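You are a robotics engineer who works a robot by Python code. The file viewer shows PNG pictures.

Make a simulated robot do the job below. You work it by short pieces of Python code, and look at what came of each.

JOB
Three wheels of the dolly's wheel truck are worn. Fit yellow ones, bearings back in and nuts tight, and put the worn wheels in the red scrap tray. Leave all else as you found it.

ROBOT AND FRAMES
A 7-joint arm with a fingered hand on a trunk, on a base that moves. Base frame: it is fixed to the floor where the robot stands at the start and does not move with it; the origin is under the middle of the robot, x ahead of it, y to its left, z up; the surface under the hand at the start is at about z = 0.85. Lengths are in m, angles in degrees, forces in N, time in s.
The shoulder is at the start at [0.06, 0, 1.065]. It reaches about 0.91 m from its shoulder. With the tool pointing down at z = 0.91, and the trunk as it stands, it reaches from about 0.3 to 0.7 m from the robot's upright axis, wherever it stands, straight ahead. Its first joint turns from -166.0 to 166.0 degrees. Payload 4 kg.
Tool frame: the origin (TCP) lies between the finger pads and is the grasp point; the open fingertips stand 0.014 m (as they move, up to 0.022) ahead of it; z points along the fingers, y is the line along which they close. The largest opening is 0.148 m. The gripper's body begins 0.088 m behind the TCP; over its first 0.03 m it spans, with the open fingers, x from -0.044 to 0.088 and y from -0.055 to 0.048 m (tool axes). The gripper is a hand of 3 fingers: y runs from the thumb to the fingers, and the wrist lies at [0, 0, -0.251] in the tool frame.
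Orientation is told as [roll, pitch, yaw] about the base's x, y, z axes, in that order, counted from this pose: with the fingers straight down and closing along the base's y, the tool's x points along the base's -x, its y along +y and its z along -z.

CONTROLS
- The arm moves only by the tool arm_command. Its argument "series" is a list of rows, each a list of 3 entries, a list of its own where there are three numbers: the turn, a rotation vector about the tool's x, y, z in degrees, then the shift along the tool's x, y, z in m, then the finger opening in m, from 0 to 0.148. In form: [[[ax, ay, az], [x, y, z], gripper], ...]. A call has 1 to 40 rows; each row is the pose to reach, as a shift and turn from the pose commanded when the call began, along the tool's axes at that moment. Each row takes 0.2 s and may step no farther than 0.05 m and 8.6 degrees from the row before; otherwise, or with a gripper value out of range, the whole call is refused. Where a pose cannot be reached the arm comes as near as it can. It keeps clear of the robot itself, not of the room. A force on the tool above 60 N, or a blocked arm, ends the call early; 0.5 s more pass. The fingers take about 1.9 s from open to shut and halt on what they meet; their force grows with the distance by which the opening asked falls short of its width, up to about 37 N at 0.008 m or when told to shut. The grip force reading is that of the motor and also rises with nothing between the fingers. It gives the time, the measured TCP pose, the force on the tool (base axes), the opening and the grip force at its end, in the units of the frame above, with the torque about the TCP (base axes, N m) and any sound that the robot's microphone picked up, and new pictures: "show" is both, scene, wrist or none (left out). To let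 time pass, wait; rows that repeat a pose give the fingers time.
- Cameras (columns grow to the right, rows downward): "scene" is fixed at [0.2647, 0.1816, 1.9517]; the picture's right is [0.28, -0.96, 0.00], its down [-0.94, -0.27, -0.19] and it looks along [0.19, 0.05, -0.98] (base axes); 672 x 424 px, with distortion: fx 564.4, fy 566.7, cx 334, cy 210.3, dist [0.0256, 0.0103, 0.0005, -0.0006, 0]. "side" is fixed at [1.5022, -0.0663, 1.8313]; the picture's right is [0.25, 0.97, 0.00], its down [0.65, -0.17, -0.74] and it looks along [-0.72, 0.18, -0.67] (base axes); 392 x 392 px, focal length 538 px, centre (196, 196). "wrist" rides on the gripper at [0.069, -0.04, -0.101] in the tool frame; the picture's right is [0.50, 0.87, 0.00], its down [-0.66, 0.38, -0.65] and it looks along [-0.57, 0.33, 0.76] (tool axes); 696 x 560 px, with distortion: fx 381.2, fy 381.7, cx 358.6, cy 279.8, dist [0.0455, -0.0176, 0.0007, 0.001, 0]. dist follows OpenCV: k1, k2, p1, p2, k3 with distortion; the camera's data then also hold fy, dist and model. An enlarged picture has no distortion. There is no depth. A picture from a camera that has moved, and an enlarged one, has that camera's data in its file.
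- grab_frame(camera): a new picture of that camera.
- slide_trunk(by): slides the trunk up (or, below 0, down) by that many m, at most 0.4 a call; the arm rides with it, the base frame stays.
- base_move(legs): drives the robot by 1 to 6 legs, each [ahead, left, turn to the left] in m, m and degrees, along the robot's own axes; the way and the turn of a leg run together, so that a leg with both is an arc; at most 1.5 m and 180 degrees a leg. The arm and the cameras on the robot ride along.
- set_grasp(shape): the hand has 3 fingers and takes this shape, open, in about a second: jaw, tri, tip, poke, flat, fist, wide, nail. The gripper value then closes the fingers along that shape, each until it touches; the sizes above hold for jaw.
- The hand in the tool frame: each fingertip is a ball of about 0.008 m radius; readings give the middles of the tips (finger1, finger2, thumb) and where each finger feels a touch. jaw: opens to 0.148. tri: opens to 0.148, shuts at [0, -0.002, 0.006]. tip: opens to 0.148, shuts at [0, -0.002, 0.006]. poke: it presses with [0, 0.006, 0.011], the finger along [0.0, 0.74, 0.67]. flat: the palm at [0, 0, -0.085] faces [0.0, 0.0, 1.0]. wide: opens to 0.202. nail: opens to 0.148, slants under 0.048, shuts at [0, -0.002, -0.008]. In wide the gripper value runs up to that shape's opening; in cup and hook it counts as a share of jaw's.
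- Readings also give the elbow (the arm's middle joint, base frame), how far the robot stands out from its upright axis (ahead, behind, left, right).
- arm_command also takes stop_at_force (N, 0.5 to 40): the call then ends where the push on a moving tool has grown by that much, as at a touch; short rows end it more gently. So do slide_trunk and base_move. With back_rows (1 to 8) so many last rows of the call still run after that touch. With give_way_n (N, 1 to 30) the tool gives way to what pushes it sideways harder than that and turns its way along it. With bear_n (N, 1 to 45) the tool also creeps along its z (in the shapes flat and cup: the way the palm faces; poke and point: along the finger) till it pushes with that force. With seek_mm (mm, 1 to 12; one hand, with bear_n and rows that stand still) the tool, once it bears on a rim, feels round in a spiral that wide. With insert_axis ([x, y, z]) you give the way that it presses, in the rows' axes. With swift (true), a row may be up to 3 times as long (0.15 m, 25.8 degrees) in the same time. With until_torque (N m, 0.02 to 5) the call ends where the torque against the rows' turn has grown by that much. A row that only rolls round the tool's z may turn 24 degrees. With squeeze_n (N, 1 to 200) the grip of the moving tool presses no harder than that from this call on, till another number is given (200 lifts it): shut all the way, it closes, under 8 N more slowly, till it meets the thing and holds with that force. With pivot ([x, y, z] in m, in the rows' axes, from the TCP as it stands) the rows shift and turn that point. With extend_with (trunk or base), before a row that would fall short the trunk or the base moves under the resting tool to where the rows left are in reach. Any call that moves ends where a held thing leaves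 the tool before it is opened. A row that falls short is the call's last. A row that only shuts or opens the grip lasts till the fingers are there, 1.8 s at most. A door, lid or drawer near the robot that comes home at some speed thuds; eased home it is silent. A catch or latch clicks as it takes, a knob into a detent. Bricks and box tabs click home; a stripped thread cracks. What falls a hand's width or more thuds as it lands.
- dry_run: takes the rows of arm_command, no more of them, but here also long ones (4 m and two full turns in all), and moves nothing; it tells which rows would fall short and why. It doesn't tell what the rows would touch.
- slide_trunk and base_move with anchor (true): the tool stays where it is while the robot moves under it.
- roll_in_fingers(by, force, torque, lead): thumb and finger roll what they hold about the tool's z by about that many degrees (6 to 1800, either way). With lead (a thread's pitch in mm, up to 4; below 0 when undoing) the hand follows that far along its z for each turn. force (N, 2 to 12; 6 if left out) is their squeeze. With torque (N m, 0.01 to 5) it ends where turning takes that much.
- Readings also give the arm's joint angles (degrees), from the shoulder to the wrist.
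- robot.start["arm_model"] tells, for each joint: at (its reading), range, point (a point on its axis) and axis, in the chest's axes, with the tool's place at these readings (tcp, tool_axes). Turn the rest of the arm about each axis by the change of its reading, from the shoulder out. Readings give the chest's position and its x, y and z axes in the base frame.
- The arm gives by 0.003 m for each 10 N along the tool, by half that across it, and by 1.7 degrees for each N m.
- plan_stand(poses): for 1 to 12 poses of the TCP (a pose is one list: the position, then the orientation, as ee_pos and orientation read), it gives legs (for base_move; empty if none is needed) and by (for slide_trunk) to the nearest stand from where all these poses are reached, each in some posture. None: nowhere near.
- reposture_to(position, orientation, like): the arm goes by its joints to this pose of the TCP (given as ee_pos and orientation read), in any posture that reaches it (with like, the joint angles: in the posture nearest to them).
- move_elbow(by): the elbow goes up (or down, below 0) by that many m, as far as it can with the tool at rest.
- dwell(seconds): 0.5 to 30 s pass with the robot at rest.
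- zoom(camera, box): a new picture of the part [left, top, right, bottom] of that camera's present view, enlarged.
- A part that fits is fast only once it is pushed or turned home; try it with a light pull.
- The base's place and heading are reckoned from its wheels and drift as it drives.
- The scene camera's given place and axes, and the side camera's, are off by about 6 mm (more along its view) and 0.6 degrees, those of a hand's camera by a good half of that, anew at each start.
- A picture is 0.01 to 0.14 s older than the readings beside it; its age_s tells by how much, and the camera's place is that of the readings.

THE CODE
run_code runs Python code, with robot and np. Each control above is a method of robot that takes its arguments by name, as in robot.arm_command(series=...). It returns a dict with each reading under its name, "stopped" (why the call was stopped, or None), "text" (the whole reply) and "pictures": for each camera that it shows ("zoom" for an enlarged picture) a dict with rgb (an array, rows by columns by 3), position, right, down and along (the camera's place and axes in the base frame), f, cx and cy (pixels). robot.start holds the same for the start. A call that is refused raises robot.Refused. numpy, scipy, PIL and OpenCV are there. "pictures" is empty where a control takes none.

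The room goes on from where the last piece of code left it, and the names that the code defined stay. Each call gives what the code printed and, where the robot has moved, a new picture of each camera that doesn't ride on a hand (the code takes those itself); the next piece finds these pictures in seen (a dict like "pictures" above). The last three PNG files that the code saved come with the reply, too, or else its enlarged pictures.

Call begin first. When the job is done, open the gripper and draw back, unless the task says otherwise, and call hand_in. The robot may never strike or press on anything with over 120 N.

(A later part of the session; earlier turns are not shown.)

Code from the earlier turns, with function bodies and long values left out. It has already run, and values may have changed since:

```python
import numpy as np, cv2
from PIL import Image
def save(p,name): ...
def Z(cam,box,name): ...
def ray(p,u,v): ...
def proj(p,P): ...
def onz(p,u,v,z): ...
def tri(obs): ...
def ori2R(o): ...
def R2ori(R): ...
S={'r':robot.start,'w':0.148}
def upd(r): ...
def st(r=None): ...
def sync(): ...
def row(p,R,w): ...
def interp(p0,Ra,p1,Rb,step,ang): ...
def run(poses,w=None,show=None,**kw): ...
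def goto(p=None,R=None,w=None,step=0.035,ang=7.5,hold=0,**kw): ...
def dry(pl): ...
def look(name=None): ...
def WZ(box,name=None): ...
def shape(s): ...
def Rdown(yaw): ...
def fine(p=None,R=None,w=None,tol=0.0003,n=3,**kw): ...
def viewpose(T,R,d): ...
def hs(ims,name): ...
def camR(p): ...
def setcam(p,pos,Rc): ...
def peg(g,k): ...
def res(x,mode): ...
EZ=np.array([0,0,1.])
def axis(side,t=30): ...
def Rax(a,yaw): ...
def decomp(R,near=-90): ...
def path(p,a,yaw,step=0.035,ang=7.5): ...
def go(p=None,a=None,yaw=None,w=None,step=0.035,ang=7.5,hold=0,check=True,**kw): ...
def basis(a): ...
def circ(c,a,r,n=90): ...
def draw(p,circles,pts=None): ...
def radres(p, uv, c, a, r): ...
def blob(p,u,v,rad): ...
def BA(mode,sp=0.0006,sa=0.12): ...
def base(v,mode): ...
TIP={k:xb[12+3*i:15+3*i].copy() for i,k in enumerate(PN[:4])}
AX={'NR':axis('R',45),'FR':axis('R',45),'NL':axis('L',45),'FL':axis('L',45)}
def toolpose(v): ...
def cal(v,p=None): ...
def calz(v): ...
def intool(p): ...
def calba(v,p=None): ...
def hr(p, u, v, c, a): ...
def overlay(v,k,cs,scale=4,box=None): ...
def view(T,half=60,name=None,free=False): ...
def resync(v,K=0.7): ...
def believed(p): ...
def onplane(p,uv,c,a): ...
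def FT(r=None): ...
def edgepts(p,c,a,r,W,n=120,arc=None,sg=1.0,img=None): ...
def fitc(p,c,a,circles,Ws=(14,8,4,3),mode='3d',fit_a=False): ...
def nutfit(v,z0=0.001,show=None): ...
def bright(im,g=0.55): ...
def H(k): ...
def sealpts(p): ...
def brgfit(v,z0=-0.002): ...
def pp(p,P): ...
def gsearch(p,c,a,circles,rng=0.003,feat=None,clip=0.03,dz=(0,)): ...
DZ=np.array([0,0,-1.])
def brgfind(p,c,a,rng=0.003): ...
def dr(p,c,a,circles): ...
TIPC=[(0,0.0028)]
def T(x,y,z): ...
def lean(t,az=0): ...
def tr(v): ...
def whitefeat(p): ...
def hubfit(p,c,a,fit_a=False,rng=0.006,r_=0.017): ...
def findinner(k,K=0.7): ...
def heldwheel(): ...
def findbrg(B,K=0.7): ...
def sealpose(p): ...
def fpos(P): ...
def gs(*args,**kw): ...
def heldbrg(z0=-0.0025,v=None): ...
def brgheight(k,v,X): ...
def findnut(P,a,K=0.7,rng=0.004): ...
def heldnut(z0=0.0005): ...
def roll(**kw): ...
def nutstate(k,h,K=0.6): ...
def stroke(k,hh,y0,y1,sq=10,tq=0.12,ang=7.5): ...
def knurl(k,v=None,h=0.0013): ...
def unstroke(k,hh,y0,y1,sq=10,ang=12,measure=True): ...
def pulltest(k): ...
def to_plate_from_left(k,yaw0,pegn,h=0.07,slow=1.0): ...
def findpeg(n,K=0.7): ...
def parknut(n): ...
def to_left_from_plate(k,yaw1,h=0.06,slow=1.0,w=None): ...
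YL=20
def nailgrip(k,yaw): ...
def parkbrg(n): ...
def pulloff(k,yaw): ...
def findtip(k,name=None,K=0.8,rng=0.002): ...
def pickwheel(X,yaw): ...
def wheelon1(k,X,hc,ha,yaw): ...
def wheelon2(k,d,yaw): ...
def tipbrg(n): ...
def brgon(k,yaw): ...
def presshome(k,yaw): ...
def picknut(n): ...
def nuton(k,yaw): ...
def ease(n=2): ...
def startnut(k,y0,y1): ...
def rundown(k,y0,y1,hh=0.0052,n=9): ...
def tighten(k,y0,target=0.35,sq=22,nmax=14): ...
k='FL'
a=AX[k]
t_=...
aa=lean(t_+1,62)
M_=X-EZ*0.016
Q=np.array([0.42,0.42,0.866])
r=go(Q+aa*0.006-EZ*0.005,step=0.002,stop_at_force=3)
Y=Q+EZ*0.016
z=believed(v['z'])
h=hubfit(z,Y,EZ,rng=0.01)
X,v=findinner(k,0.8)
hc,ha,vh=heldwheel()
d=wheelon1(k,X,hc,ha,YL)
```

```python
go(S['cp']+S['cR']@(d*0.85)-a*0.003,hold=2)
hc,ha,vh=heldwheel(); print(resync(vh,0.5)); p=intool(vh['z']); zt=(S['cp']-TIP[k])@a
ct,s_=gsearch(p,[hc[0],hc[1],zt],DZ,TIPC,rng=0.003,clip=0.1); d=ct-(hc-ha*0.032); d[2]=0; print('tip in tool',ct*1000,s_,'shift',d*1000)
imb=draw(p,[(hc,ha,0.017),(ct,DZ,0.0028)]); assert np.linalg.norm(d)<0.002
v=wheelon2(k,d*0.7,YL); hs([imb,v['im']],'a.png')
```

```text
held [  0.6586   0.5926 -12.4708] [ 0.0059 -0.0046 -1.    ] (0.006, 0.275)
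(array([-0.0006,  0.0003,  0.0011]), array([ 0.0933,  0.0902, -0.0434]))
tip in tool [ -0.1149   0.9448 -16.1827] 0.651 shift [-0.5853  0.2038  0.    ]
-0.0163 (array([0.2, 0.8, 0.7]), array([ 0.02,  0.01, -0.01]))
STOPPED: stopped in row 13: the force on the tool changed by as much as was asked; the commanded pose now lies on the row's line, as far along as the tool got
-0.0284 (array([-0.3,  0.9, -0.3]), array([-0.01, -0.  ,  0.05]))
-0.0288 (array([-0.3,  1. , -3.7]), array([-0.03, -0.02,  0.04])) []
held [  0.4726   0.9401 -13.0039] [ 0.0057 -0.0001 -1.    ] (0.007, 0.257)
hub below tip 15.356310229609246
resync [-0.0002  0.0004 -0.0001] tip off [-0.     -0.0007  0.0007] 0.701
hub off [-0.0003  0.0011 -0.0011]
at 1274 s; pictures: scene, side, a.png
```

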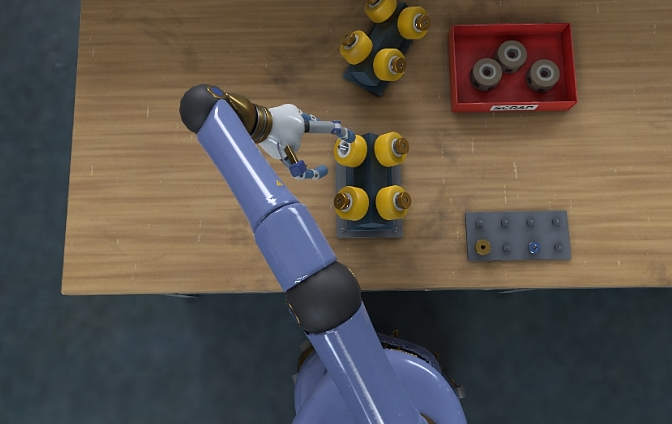

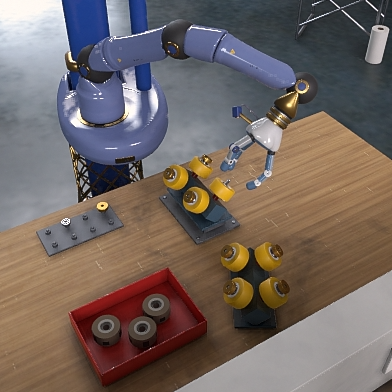

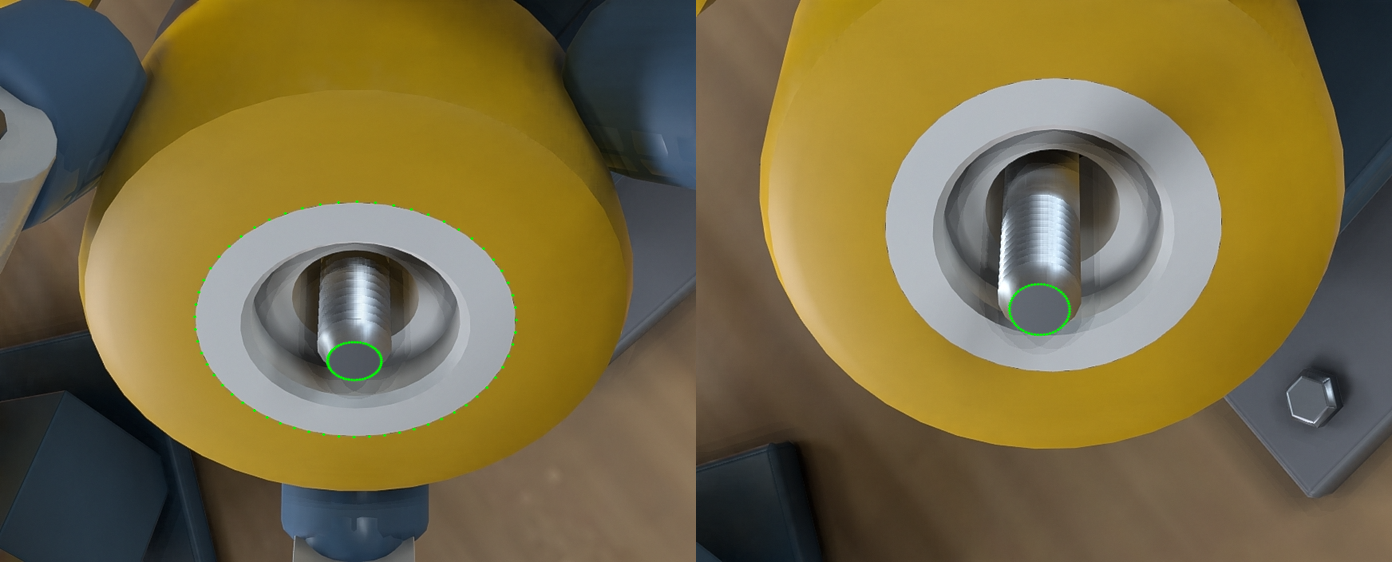

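```python
to_plate_from_left(k,YL,'N2')
shape('tip')
vh=tipbrg('N2'); ima=vh['im']; assert S['r']['width']>0.017
r=gs(S['cp']+EZ*0.003,step=0.001,hold=2); print(FT(),r.get('touch'),r['width'],r['grasp_force'])
cb,vh=heldbrg(0.0018); hs([ima,vh['im']],'a.png')
```

```text
resync [ 0.001  -0.0019 -0.0014] brg off [-0.0015 -0.0001  0.    ] 0.637 3d [-0.0015  0.0001  0.0002]
resync [ 0.0012 -0.001   0.0008] brg off [-0.0017 -0.0002  0.    ] 0.65 3d [-0.0016 -0.0003 -0.0002]
t 1286.2 pos [0.4891, -0.1491, 0.8761] ori [0.2, -0.3, -99.9] F [0.4, -0.1, 0.1] M [0.01, 0.02, 0.02] w 0.0356 g 0.1 stop None
(array([-0.3, -0.1, -0. ]), array([-0.03, -0.  , -0.01])) [[0.0144, 0.0071, 0.005], [-0.0149, 0.0085, 0.0066], [0.0004, -0.0165, 0.0061]] [[0.0095, 0.0051, 0.0059], [-0.0101, 0.0064, 0.0063], [-0.0004, -0.0104, 0.0061]] 0.0176 4.9
held brg [0.6293 0.0763 2.5   ] 0.479 3d [0.5735 0.0747 2.5477] [-0.0284 -0.0103 -0.9995] 0.03272222102781563
(array([ 0. , -0.2,  0.1]), array([-0.  ,  0.03,  0.01])) [[0.0095, 0.0055, 0.0061], [-0.0097, 0.0064, 0.0062], [0.0002, -0.0104, 0.0052]] 0.0176 4.4
held brg [ 1.1226 -0.2588  1.8   ] 0.363 3d [0.6142 0.0466 2.4893] [-0.0302 -0.0115 -0.9995] 0.032059322583197644
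at 1289 s; pictures: scene, side, a.png
```

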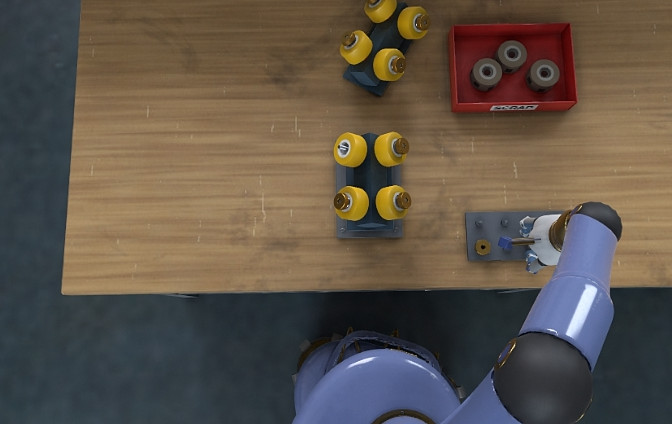

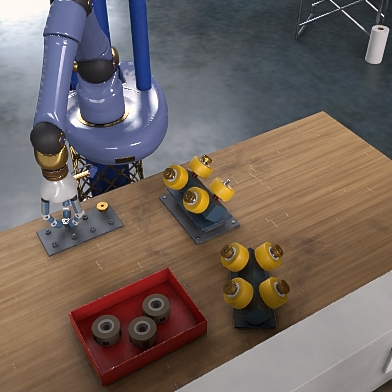

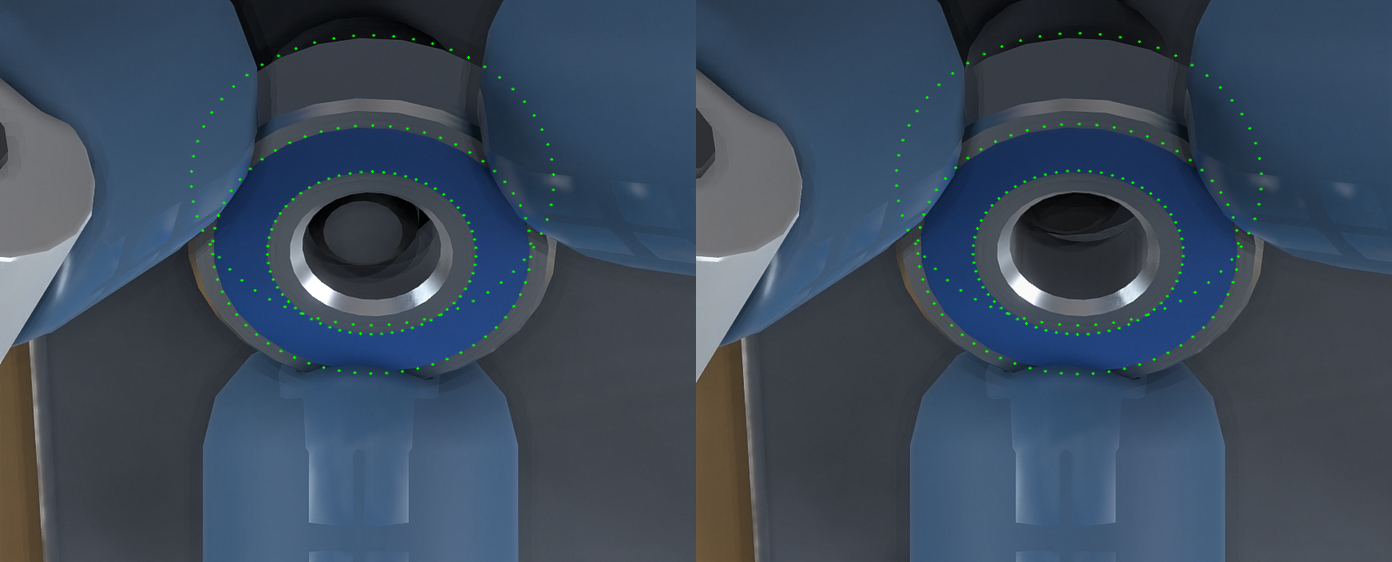

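```python
r=gs(S['cp']+EZ*0.012,step=0.002,hold=1); gs(S['cp']+EZ*0.04,step=0.012)
to_left_from_plate(k,YL,slow=0.7)
r=gs(TIP[k]+a*0.036,a,YL,step=0.012,hold=2); print(r.get('touch'),r['width'])
X,v=findtip(k); cb,vh=heldbrg(0.0028)
hs([v['im'],vh['im']],'a.png')
assert np.linalg.norm(X-TIP[k])<0.0019
tgt=X-S['cR']@np.array([cb[0],cb[1],0])
gs(tgt+a*0.015,a,YL,step=0.008,hold=1)
r=go(tgt-a*0.0005,step=0.001,stop_at_force=2.5); print(H(k),FT(),r.get('touch'),r['width'])
v=view(S['cp'],60); hs([v['rgb'],v['z']['rgb']],'b.png')
```

```text
[[0.0087, 0.0076, 0.0064], [-0.0103, 0.0061, 0.0057], [0.0007, -0.0092, 0.0051]] 0.0194
resync [-0.0001  0.0016  0.0016] tip off [ 0.0004 -0.0005  0.0006] 0.621
held brg [0.36   1.0036 2.8   ] 0.432 3d [0.8517 0.796  2.1964] [ 0.0067  0.0535 -0.9985] 0.032929231829849706
-0.0017 (array([ 0.7,  0.8, -0.7]), array([0.02, 0.01, 0.  ])) [[0.0085, 0.0066, 0.0051], [-0.0098, 0.0065, 0.0058], [-0.0002, -0.0106, 0.0066]] 0.0181
at 1307 s; pictures: scene, side, a.png, b.png
```

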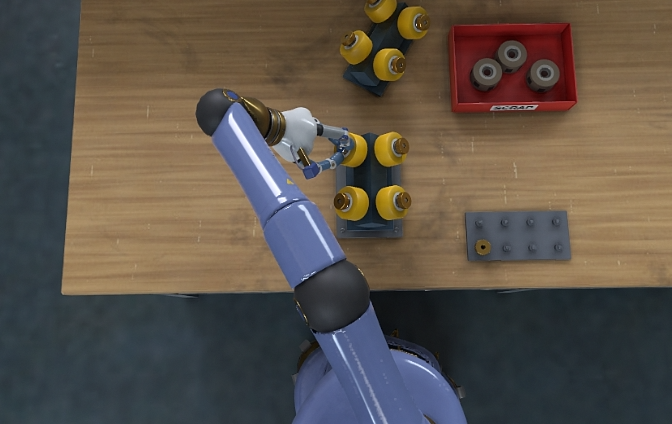

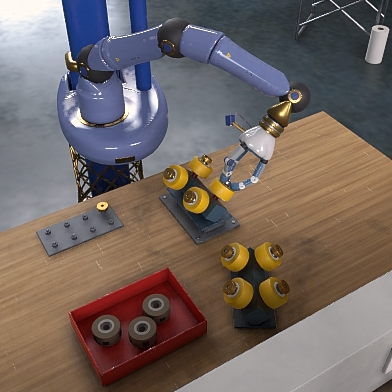

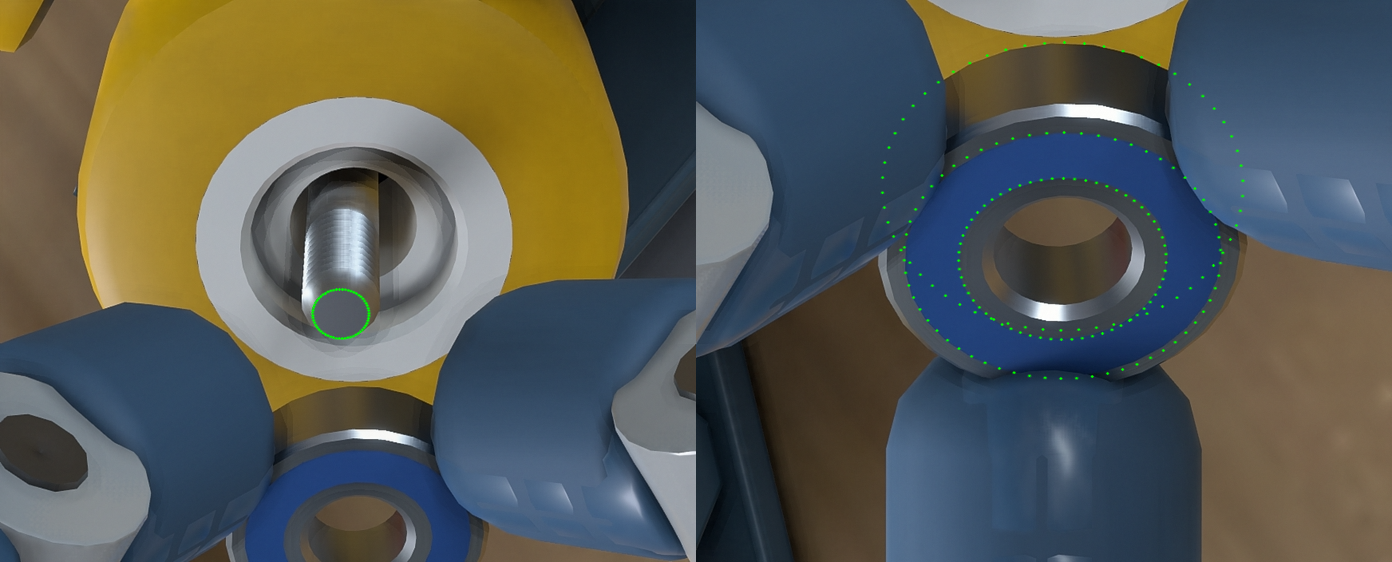

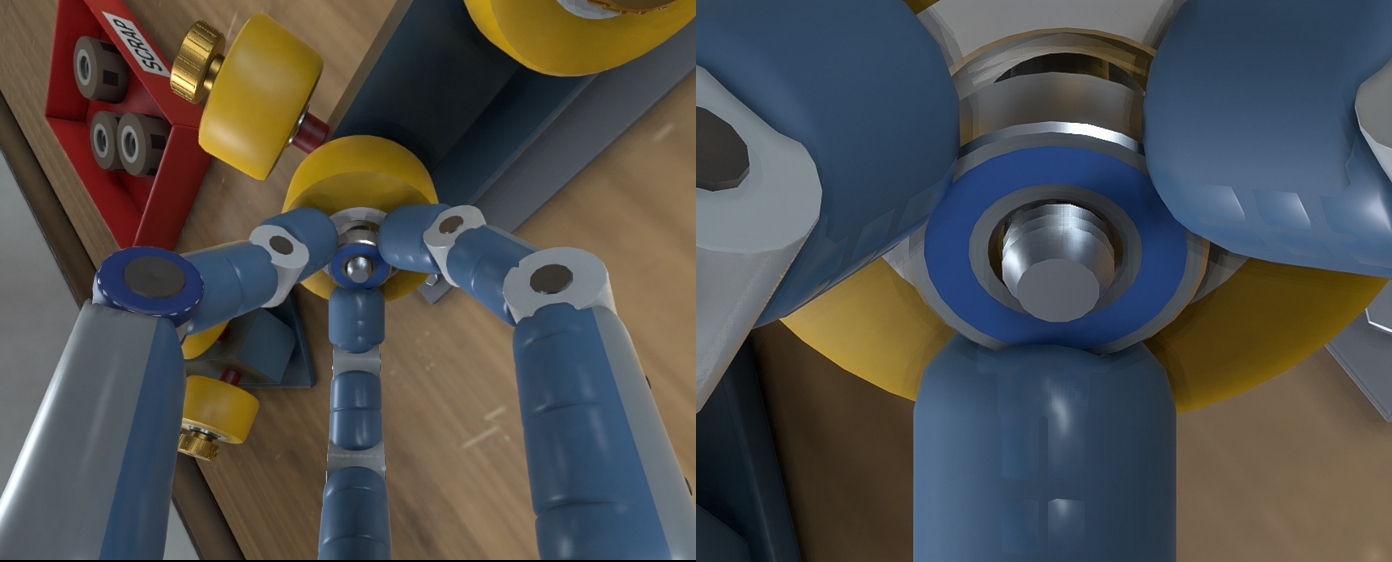

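```python
presshome(k,YL)
```

```text
resync [-0.0015  0.0022  0.0001] tip off [ 0.0004  0.0002 -0.0001] 0.762
-0.0126 (array([-0.5, -0.7, -0.6]), array([0.03, 0.03, 0.02]))
-0.0143 (array([-0.2,  0.3, -6.4]), array([-0.02,  0.04, -0.01])) [[0.0088, 0.0059, -0.0008], [-0.006, 0.003, -0.0013], [-0.0005, -0.0065, -0.0008]] 0.0098 []
resync [ 0.0024 -0.004  -0.0036] tip off [ 0.0005 -0.0001  0.0002] 0.753
bearing top at -12.81 mm (if coaxial) 0.584
at 1322 s; pictures: scene, side, a.png
```

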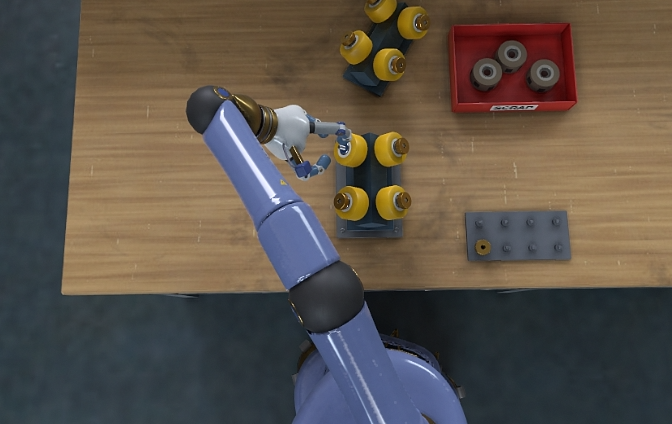

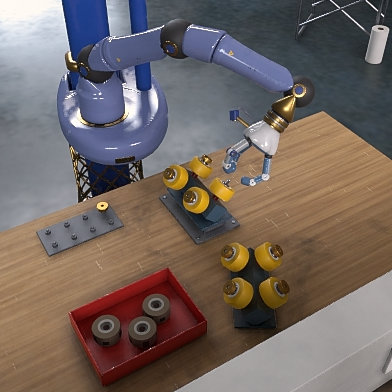

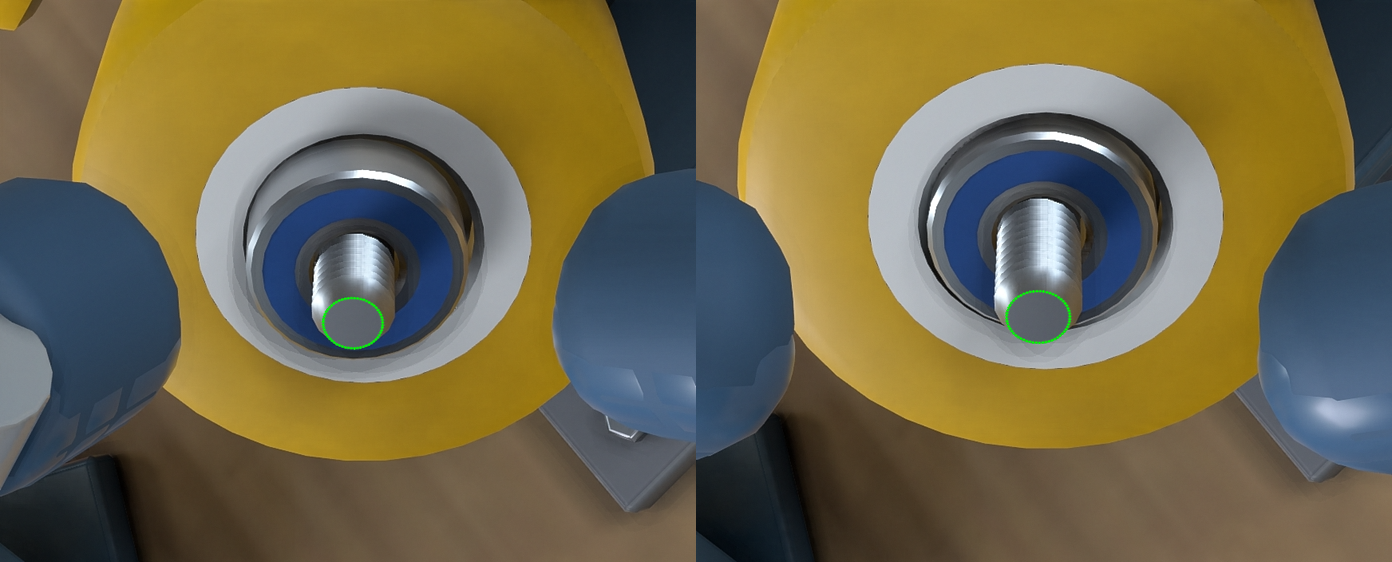

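```python
to_plate_from_left(k,YL,'N0'); shape('tip'); picknut('N0')
gs(S['cp']+EZ*0.03)
to_left_from_plate(k,60); nuton(k,60)
```

```text
resync [ 0.0011 -0.0006  0.0006] nut off [ 0.0001 -0.0001  0.    ] 0.85
resync [-0.0003 -0.0003 -0.0006] nut off [ 0.0003 -0.0003  0.    ] 0.808
t 1334.5 pos [0.4625, -0.0532, 0.8789] ori [0.0, 0.1, -100.0] F [0.1, -0.1, 0.4] M [0.01, -0.02, -0.02] w 0.0458 g 0.1 stop None
(array([ 0.1, -0. , -0.2]), array([0.02, 0.03, 0.  ])) [[0.0114, 0.0062, 0.0066], [-0.0139, 0.0066, 0.0043], [-0.0005, -0.0151, 0.0058]] 0.026 4.9
(array([-0.3, -0.7,  0.5]), array([-0.01,  0.02, -0.03])) [[0.011, 0.0063, 0.006], [-0.0143, 0.0068, 0.0051], [-0.0009, -0.015, 0.0058]] 0.0257 5.0
held nut [-1.6221 -0.7963  0.5   ] 0.725
resync [-0.0016  0.0001 -0.0011] tip off [ 0.     -0.0004  0.0004] 0.894
held nut [-2.0907  0.0591  0.8   ] 0.767
[[0.0113, 0.0062, 0.0052], [-0.0136, 0.0067, 0.0057], [-0.0016, -0.0142, 0.0051]]
STOPPED: stopped in row 17: the force on the tool changed by as much as was asked; the commanded pose now lies on the row's line, as far along as the tool got
0.0049 (array([-1.2,  1.4,  0.3]), array([-0.04,  0.01, -0.02])) [[0.0099, 0.0064, 0.0055], [-0.0142, 0.0068, 0.0054], [-0.0015, -0.0144, 0.0055]] 0.0263
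at 1353 s; pictures: scene, side, a.png, b.png
```

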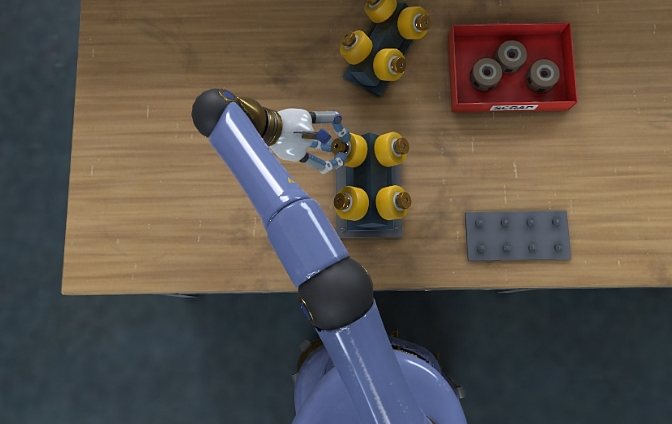

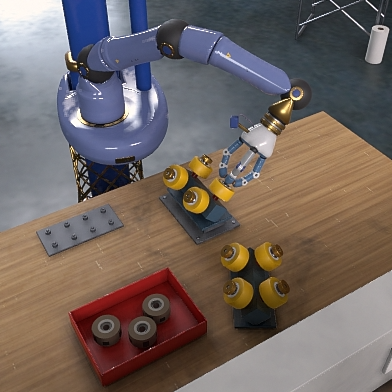

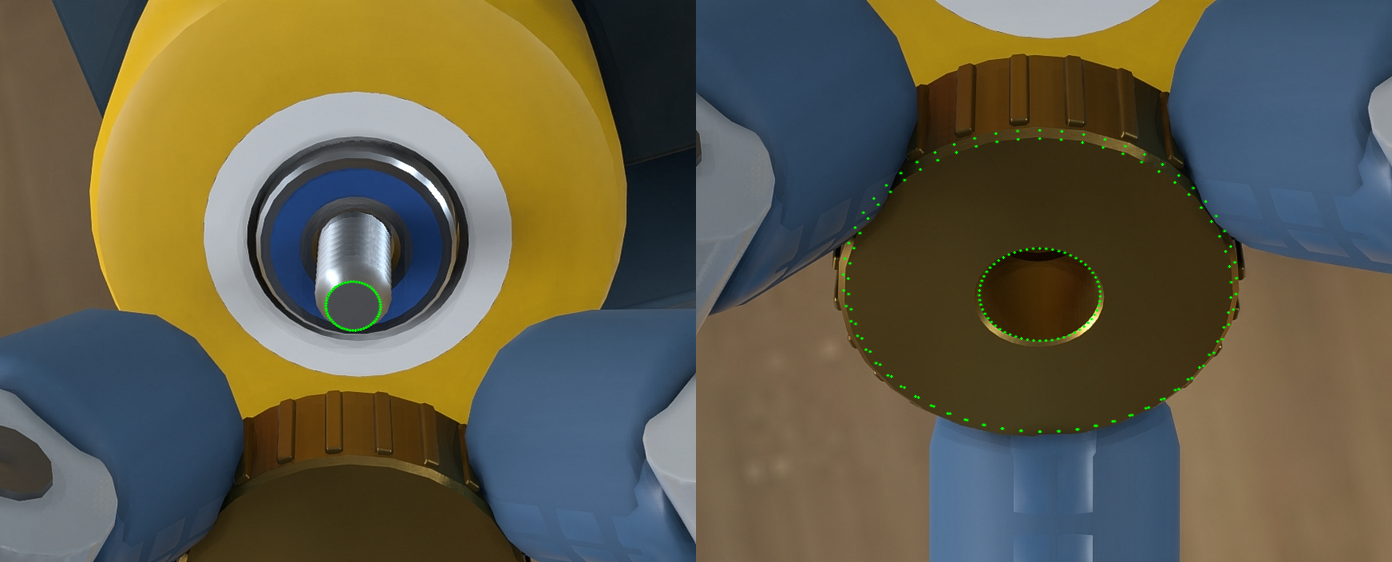

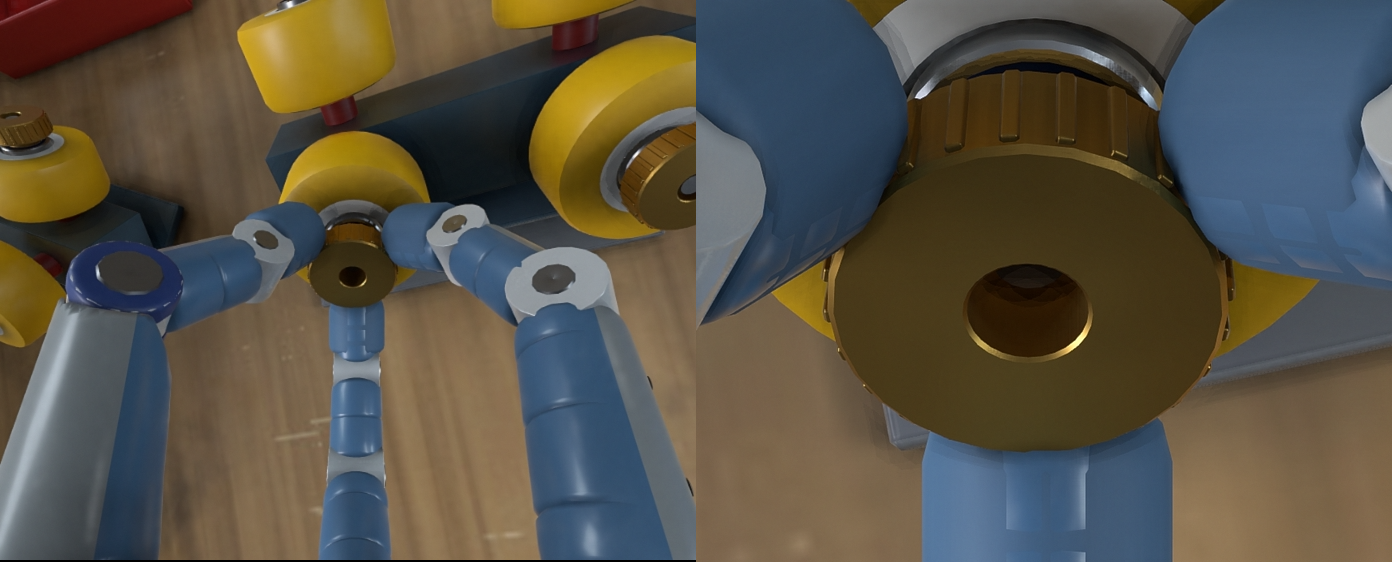

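```python
ease()
off=np.array([-0.0015,-0.0004,0]); C=S['cp']+S['cR']@off; a0,y0=decomp(S['cR'],60)
ps=[(C-Rax(a,y)@off,Rax(a,y)) for y in np.linspace(y0,-120,26)[1:]]
r=run(ps,bear_n=3,until_torque=0.15); S['yaw']=-120; print(H(k),FT(),r['width'],decomp(S['R'],-120)[1]); assert not r['stopped']
def nutstate(k,h,K=0.6):
    a=AX[k]; c,v=findnut(TIP[k]+a*h,a,K); z=believed(v['z'])
    ct,s_=gsearch(z,c-a*h,a,[(0,0.0028,(60,180))],0.0012,clip=0.1); d=ct-(c-a*h)
    tc=z['position']-c; lat=tc-a*(tc@a); hh=h+(d@lat/np.linalg.norm(lat))*(tc@a)/np.linalg.norm(lat)
    print('nut top above tip %.2f mm'%(hh*1000),s_); v['im']=draw(z,[(c,a,0.0044),(ct,a,0.0028)])
    if s_<0.8: hh=h
    return c-a*h,hh,v
hh=rundown(k,60,-120,hh=0.0053,n=9)
```

```text
0.0052 (array([ 0.7,  1.3, -3.7]), array([-0.02,  0.02, -0.01])) 0.025 -119.95614426358469
resync [ 0.0011 -0.0002 -0.0013] nut off [0.0007 0.0001 0.0001] 0.825
nut top above tip 3.95 mm 0.647
stroke 180.3 0.0055 (array([ 0.4, -2. , -2. ]), array([ 0.01,  0.03, -0.08])) 0.0248 []
resync [-0.0003 -0.0001  0.0005] nut off [0.0005 0.     0.0001] 0.833
nut top above tip 4.85 mm 0.74
stroke 180.2 0.0031 (array([-0.1, -0.2,  0.2]), array([ 0.05, -0.02, -0.03])) 0.0261 []
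resync [-0.0009 -0.0004 -0.    ] nut off [ 0.0001 -0.0006  0.0006] 0.893
nut top above tip 4.22 mm 0.839
stroke 180.4 0.0028 (array([ 1.3, -1.9, -1.3]), array([ 0.04,  0.03, -0.05])) 0.0259 []
resync [-0.0006  0.0001  0.0007] nut off [ 0.0003  0.0002 -0.0001] 0.778
nut top above tip 3.44 mm 0.948
stroke 180.5 0.0024 (array([-2.3, -1.7, -0.7]), array([ 0.  , -0.01, -0.04])) 0.0237 []
resync [ 0.0007 -0.      0.0001] nut off [ 0.0001 -0.0005  0.0005] 0.877
nut top above tip 3.21 mm 0.983
stroke 180.3 0.0023 (array([ 1.4,  1.9, -0.1]), array([ 0.05,  0.04, -0.01])) 0.024 []
resync [-0.0006 -0.0001  0.0008] nut off [-0.0001 -0.0005  0.0005] 0.843
nut top above tip 2.64 mm 0.978
stroke 180.3 0.0011 (array([ 0.1, -2.6, -1.4]), array([ 0.04,  0.01, -0.04])) 0.0227 []
resync [ 0.0004 -0.0004  0.0008] nut off [ 0.0003 -0.0002  0.0003] 0.877
nut top above tip 2.04 mm 0.992
stroke 180.0 0.0006 (array([-2.1,  1.5,  0.7]), array([-0.01,  0.03, -0.15])) 0.0258 []
resync [ 0.0002  0.0004 -0.0017] nut off [ 0.0002 -0.0003  0.0003] 0.852
nut top above tip 1.39 mm 0.993
STOPPED: stopped in row 5: the torque grew by the amount asked; the commanded pose is now the measured one
stroke 14.8 -0.0003 (array([ 1.7, -0.5, -0. ]), array([ 0.05, -0.02, -0.14])) 0.0266 []
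0.0013346230722960841
at 1445 s; pictures: scene, side, a.png
```

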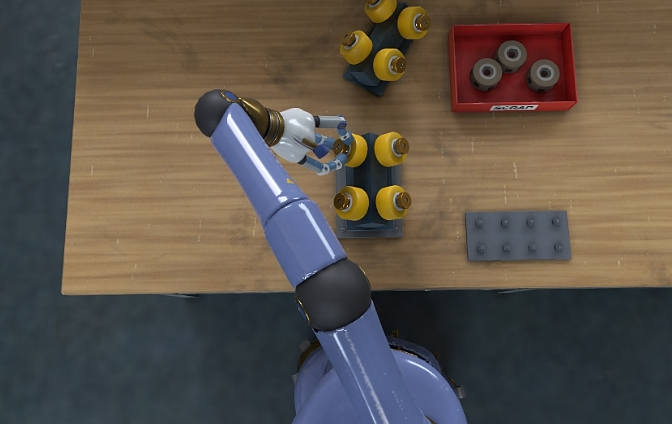

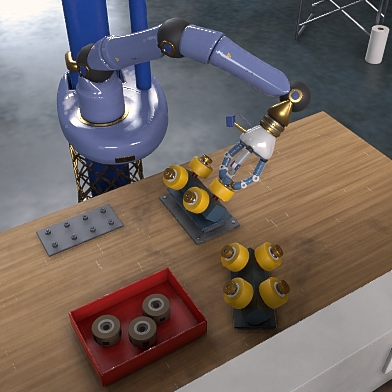

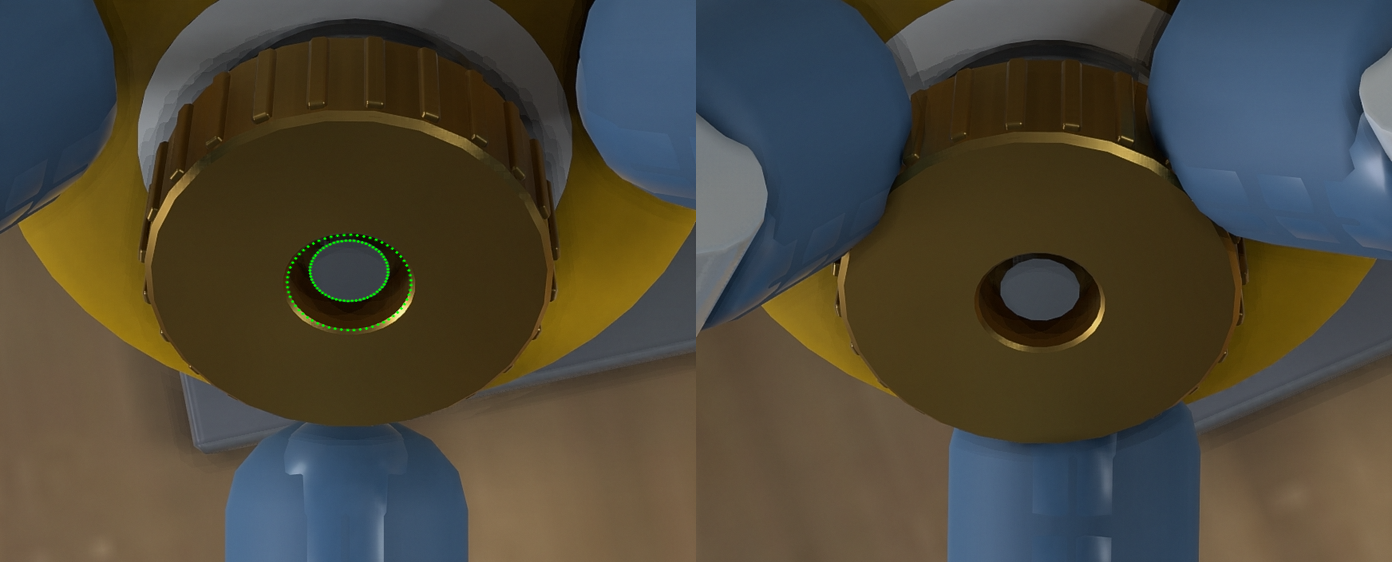

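```python
go(w=0.04,hold=1,check=False); go(S['cp']+a*0.003,hold=1,check=False)
tighten(k,-10,sq=20)
```

```text
resync [0.0004 0.0012 0.0009] nut off [-0.0001 -0.0008  0.0007] 0.875
nut top above tip 1.39 mm 1.0
knurl (4.1, 24)
(array([ 0.1, -0.5,  0.2]), array([ 0.03, -0.01, -0.02])) 20.1 [[0.0128, 0.0082, 0.0061], [-0.012, 0.0067, 0.0052], [0.0006, -0.0133, 0.0063]]
-12.5 [-0.6 -1.  -1.1] [-0.05] 0.0232 (4.1, 24) []
-15.0 [ 0.3  0.3 -0.1] [-0.05] 0.0232 (4.4, 24) []
-17.5 [-0.5 -1.5  0. ] [-0.14] 0.0235 (4.4, 24) []
-20.0 [-1.6 -3.2  2.9] [-0.13] 0.0233 (3.4, 24) []
-22.5 [ 0.2 -4.2  1.8] [-0.17] 0.0232 (1.0, 25) []
-25.0 [ 1.4 -4.8  2.7] [-0.22] 0.0231 (0.0, 25) []
-27.5 [-0.8 -3.4  3.3] [-0.25] 0.0233 (13.5, 25) []
-30.0 [ 0.6 -3.3  0.8] [-0.22] 0.0233 (11.7, 25) []
-32.5 [ 0.7 -4.2  0.2] [-0.26] 0.0233 (10.2, 25) []
-35.0 [ 1.9 -3.6  0.4] [-0.32 -0.29] 0.0233 (8.0, 25) []
-37.5 [ 0.9 -5.  -0.1] [-0.28] 0.0234 (5.6, 25) []
-40.0 [-0.5 -4.5  0.6] [-0.33  0.01] 0.0232 (1.6, 25) []
resync [ 0.0008  0.0004 -0.0005] nut off [-0.0004 -0.0004  0.0002] 0.923
nut top above tip 1.31 mm 0.999
knurl (4.1, 24) -> (1.6, 25)
at 1464 s; pictures: scene, side, a.png
```

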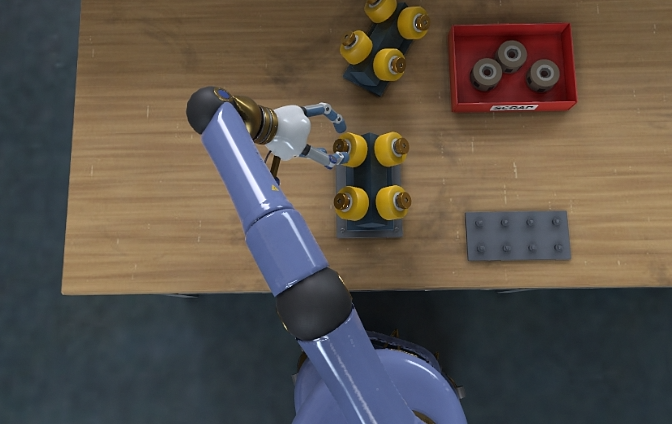

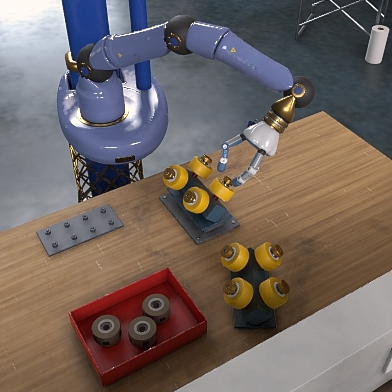

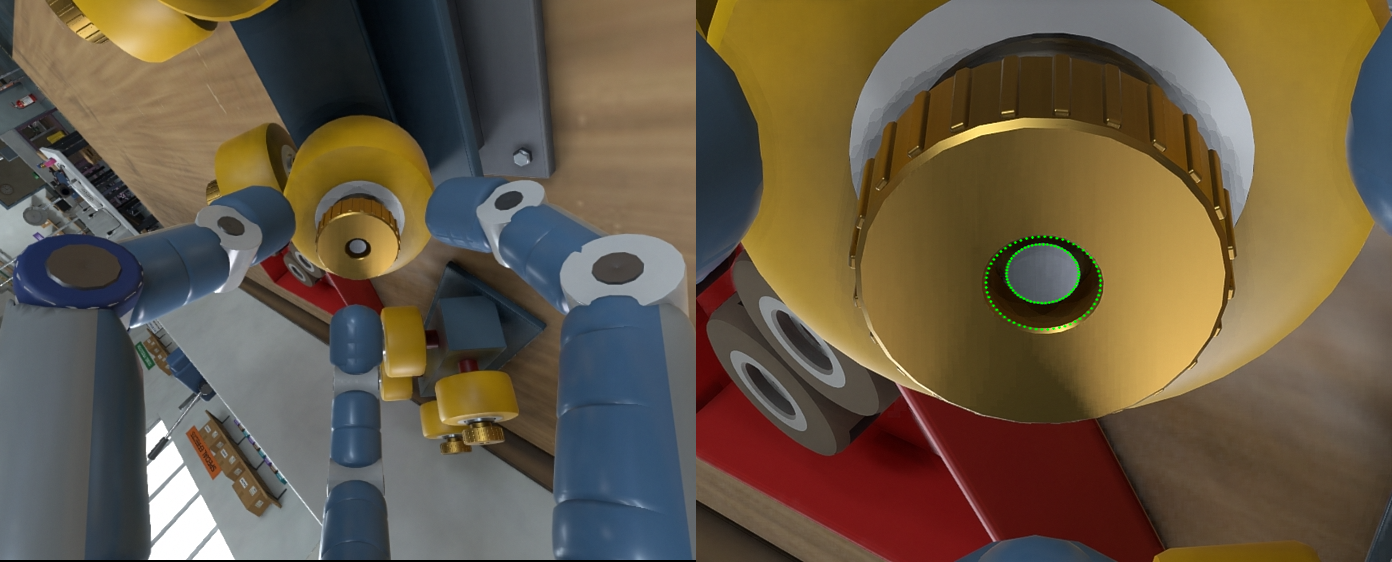

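```python
tighten(k,-10,sq=22,target=0.35); imFL=np.array(Image.open('a.png'))[:,696:]
go(TIP[k]+a*0.05,a,-30,check=False)
go([0.50,0.23,1.07],axis('L',15),-40)
go([0.50,0.10,1.07],axis('R',15),-50)
k='NR'; a=AX[k]
go(TIP[k]+a*0.05,a,-60)
go(TIP[k]+a*0.014,a,-60,hold=2,step=0.012)
findnut(TIP[k]+a*0.0013,a,0.8)
tighten(k,-60,sq=22,target=0.35); hs([imFL,np.array(Image.open('a.png'))[:,696:]],'a.png')
```

```text
resync [ 0.0013 -0.      0.0001] nut off [ 0.     -0.0003  0.0003] 0.875
nut top above tip 1.27 mm 1.0
knurl (1.7, 24)
(array([-0.4, -0.2,  0.4]), array([ 0.  , -0.05, -0.01])) 15.6 [[0.0109, 0.0075, 0.0049], [-0.0138, 0.0085, 0.0059], [0.0001, -0.0139, 0.0057]]
-12.5 [-0.9 -2.3  2.4] [-0.06] 0.0234 (1.7, 24) []
-15.0 [ 0.1 -1.9  2.9] [-0.09] 0.0234 (1.5, 24) []
-17.5 [-2.6 -2.   2.4] [-0.16] 0.0238 (1.2, 24) []
-20.0 [-0.5 -2.6  2.6] [-0.24] 0.0238 (1.2, 24) []
-22.5 [-0.4 -2.7  3.2] [-0.39 -0.33] 0.0238 (1.2, 24) []
resync [-0.0012 -0.0002  0.0008] nut off [-0. -0.  0.] 0.877
nut top above tip 1.33 mm 1.0
knurl (1.7, 24) -> (1.5, 24)
resync [ 0.0004  0.0013 -0.0002] nut off [ 0.0003  0.     -0.0001] 0.894
resync [-0.0008 -0.0004  0.0006] nut off [-0.     -0.0002 -0.0002] 0.886
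nut top above tip 1.37 mm 1.0
knurl (6.4, 24)
(array([ 0.2,  0. , -0. ]), array([ 0.01,  0.02, -0.02])) 15.4 [[0.0117, 0.006, 0.0044], [-0.0137, 0.0068, 0.0064], [-0.0014, -0.0135, 0.0054]]
-62.5 [ 2.5 -0.9  0.8] [-0.] 0.0244 (6.4, 24) []
-65.0 [1.  0.6 1.7] [-0.04] 0.0241 (6.5, 24) []
-67.5 [1.5 1.8 1.3] [-0.21] 0.0241 (6.2, 24) []
-70.0 [ 1.5 -0.5  1.5] [-0.24] 0.0242 (6.3, 24) []
-72.5 [ 1.6 -3.9  1.2] [-0.25] 0.0238 (5.1, 24) []
-75.0 [-0.3 -4.1 -0.7] [-0.24] 0.0241 (5.0, 24) []
-77.5 [ 0.  -2.6  0.2] [-0.3] 0.024 (5.0, 24) []
-80.0 [-1.1 -4.2 -0.9] [-0.31 -0.3 ] 0.0241 (4.7, 24) []
-82.5 [-0.5 -5.8  0.7] [-0.32 -0.27] 0.0241 (1.6, 24) []
-85.0 [-0.6 -6.   1. ] [-0.27] 0.0235 (14.4, 24) []
-87.5 [-0.6 -3.3 -0.8] [-0.35 -0.35] 0.0235 (13.5, 24) []
-90.0 [-0.3 -4.9  1.5] [-0.34 -0.34] 0.0235 (13.4, 24) []
-92.5 [ 0.3 -5.4  0.6] [-0.26] 0.0233 (13.7, 24) []
-95.0 [ -8.2 -16.3  -0.9] [-0.09] 0.0128 (8.8, 24) []
resync [ 0.     -0.0009 -0.0024] nut off [-0.0001  0.0002  0.0002] 0.787
nut top above tip 1.26 mm 0.999
knurl (6.4, 24) -> (13.5, 24)
at 1507 s; pictures: scene, side, a.png
```

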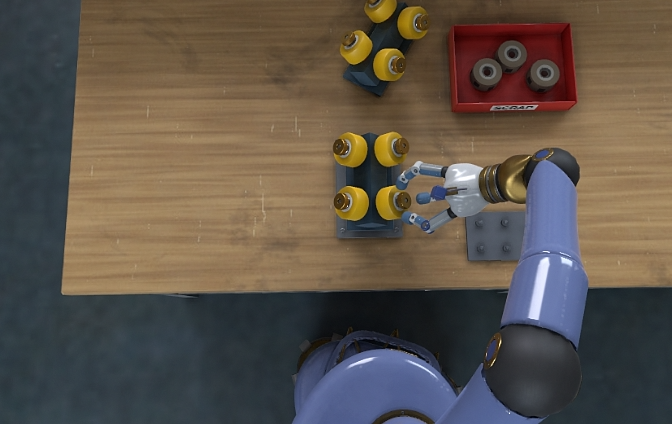

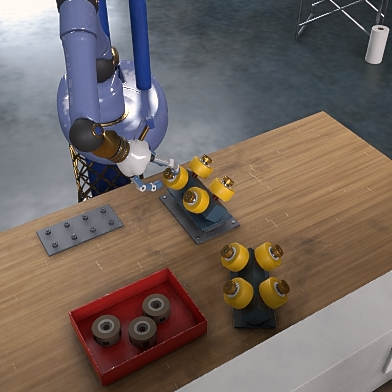

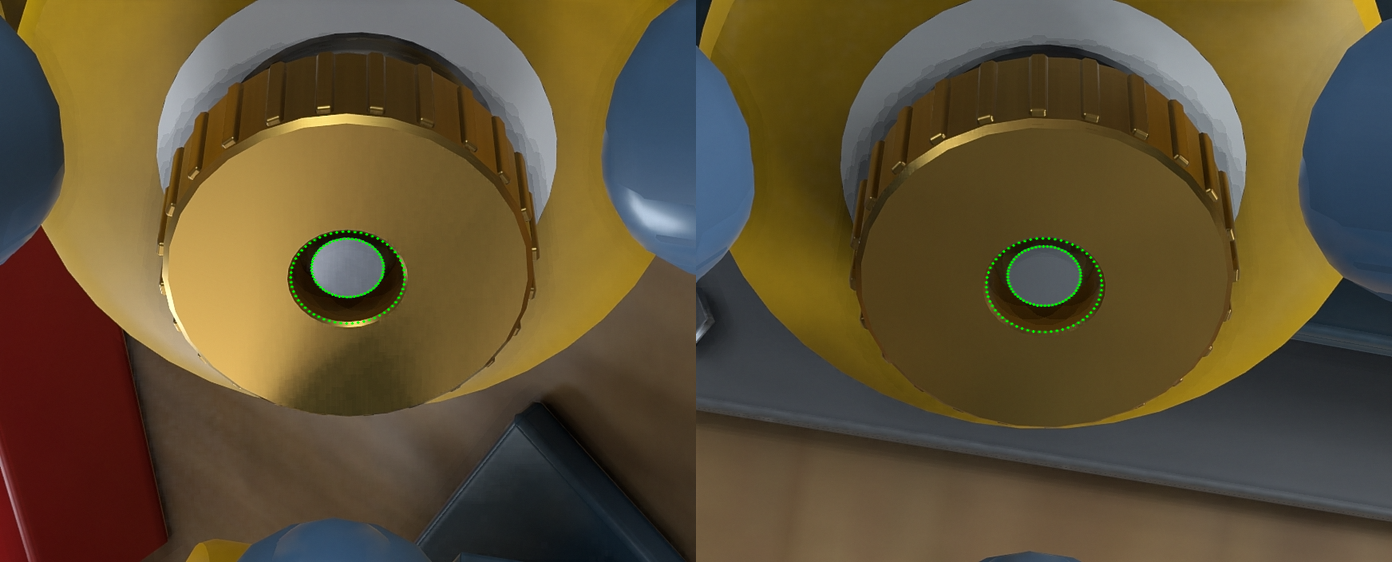

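```python
print(TIP, AX)
r=robot.dwell(seconds=0.5)
print(r['text'])
```

```text
{'NR': array([0.4879, 0.1176, 0.973 ]), 'NL': array([0.4539, 0.2307, 0.9729]), 'FL': array([0.5499, 0.2594, 0.9728]), 'FR': array([0.5839, 0.1462, 0.9731])} {'NR': array([ 0.2032, -0.6773,  0.7071]), 'FR': array([ 0.2032, -0.6773,  0.7071]), 'NL': array([-0.2032,  0.6773,  0.7071]), 'FL': array([-0.2032,  0.6773,  0.7071])}
time_s: 1507.7
ee_pos: [0.4905, 0.1074, 0.9804]
orientation: [-16.6, 42.3, -97.8]
contact_force: [-0.1, -0.3, 0.3]
mean force: [-0.29, 0.13, -0.11]
moment: [-0.01, 0.0, -0.05]
width: 0.0468
grasp_force: 0.0
shape: tip
fingertips: [[0.0251, 0.0154, 0.0059], [-0.0273, 0.0155, 0.0055], [0.0, -0.032, 0.0064]]
joint angles: [9.2, 32.0, 2.3, 96.7, 40.4, 76.7, -24.6]
elbow: [0.2682, -0.0319, 1.3326]
trunk travel left (down, up): [-0.502, 0.088]
robot x, y, heading: [0.0026, -0.0005, 0.0]
stands out: [0.598, 0.285, 0.338, 0.261]
chest position: [0.0001, 0.0008, 1.0666]
chest axes: [[1.0, 0.0, -0.0001], [0.0, 1.0, -0.0001], [0.0001, 0.0001, 1.0]]
at 1508 s; pictures: scene, side
```

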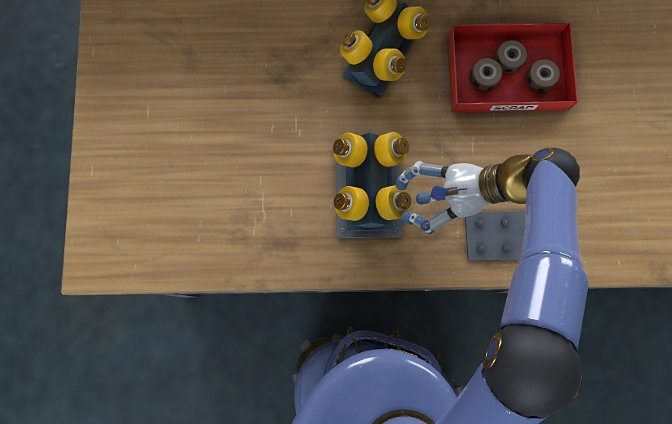

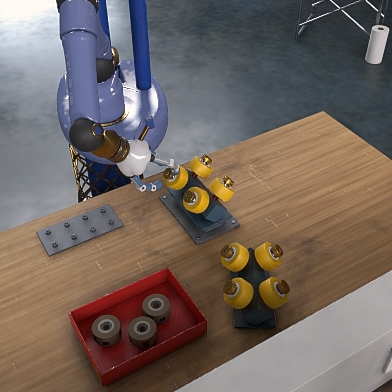

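```python
tighten('NR',-60,sq=22,target=0.33,nmax=7)
```

```text
resync [ 0.0008 -0.0001  0.0006] nut off [ 0.0004 -0.0005 -0.0006] 0.884
nut top above tip 1.34 mm 1.0
knurl (13.2, 24)
(array([ 0.4, -0. ,  0. ]), array([ 0.01, -0.02, -0.01])) 21.9 [[0.0132, 0.008, 0.0045], [-0.0128, 0.007, 0.0055], [0.0002, -0.0137, 0.0051]]
-62.5 [ 0.7 -0.4  1.6] [-0.08] 0.0249 (13.5, 24) []
-65.0 [1.  0.2 1. ] [-0.1] 0.0249 (13.5, 24) []
-67.5 [ 0.5 -1.   0.5] [-0.17] 0.025 (13.3, 24) []
-70.0 [ 2.1 -1.7  1.1] [-0.22] 0.025 (13.3, 24) []
-72.5 [1.9 1.1 2.2] [-0.23] 0.0249 (13.2, 24) []
-75.0 [3.3 2.4 2.2] [-0.3] 0.026 (13.2, 24) []
-77.5 [2.  1.3 1.6] [-0.33 -0.42] 0.0256 (13.7, 24) []
resync [ 0.0005 -0.0001  0.0004] nut off [-0.0001  0.0001  0.0001] 0.813
nut top above tip 1.30 mm 0.999
knurl (13.2, 24) -> (13.6, 24)
at 1522 s; pictures: scene, side, a.png
```

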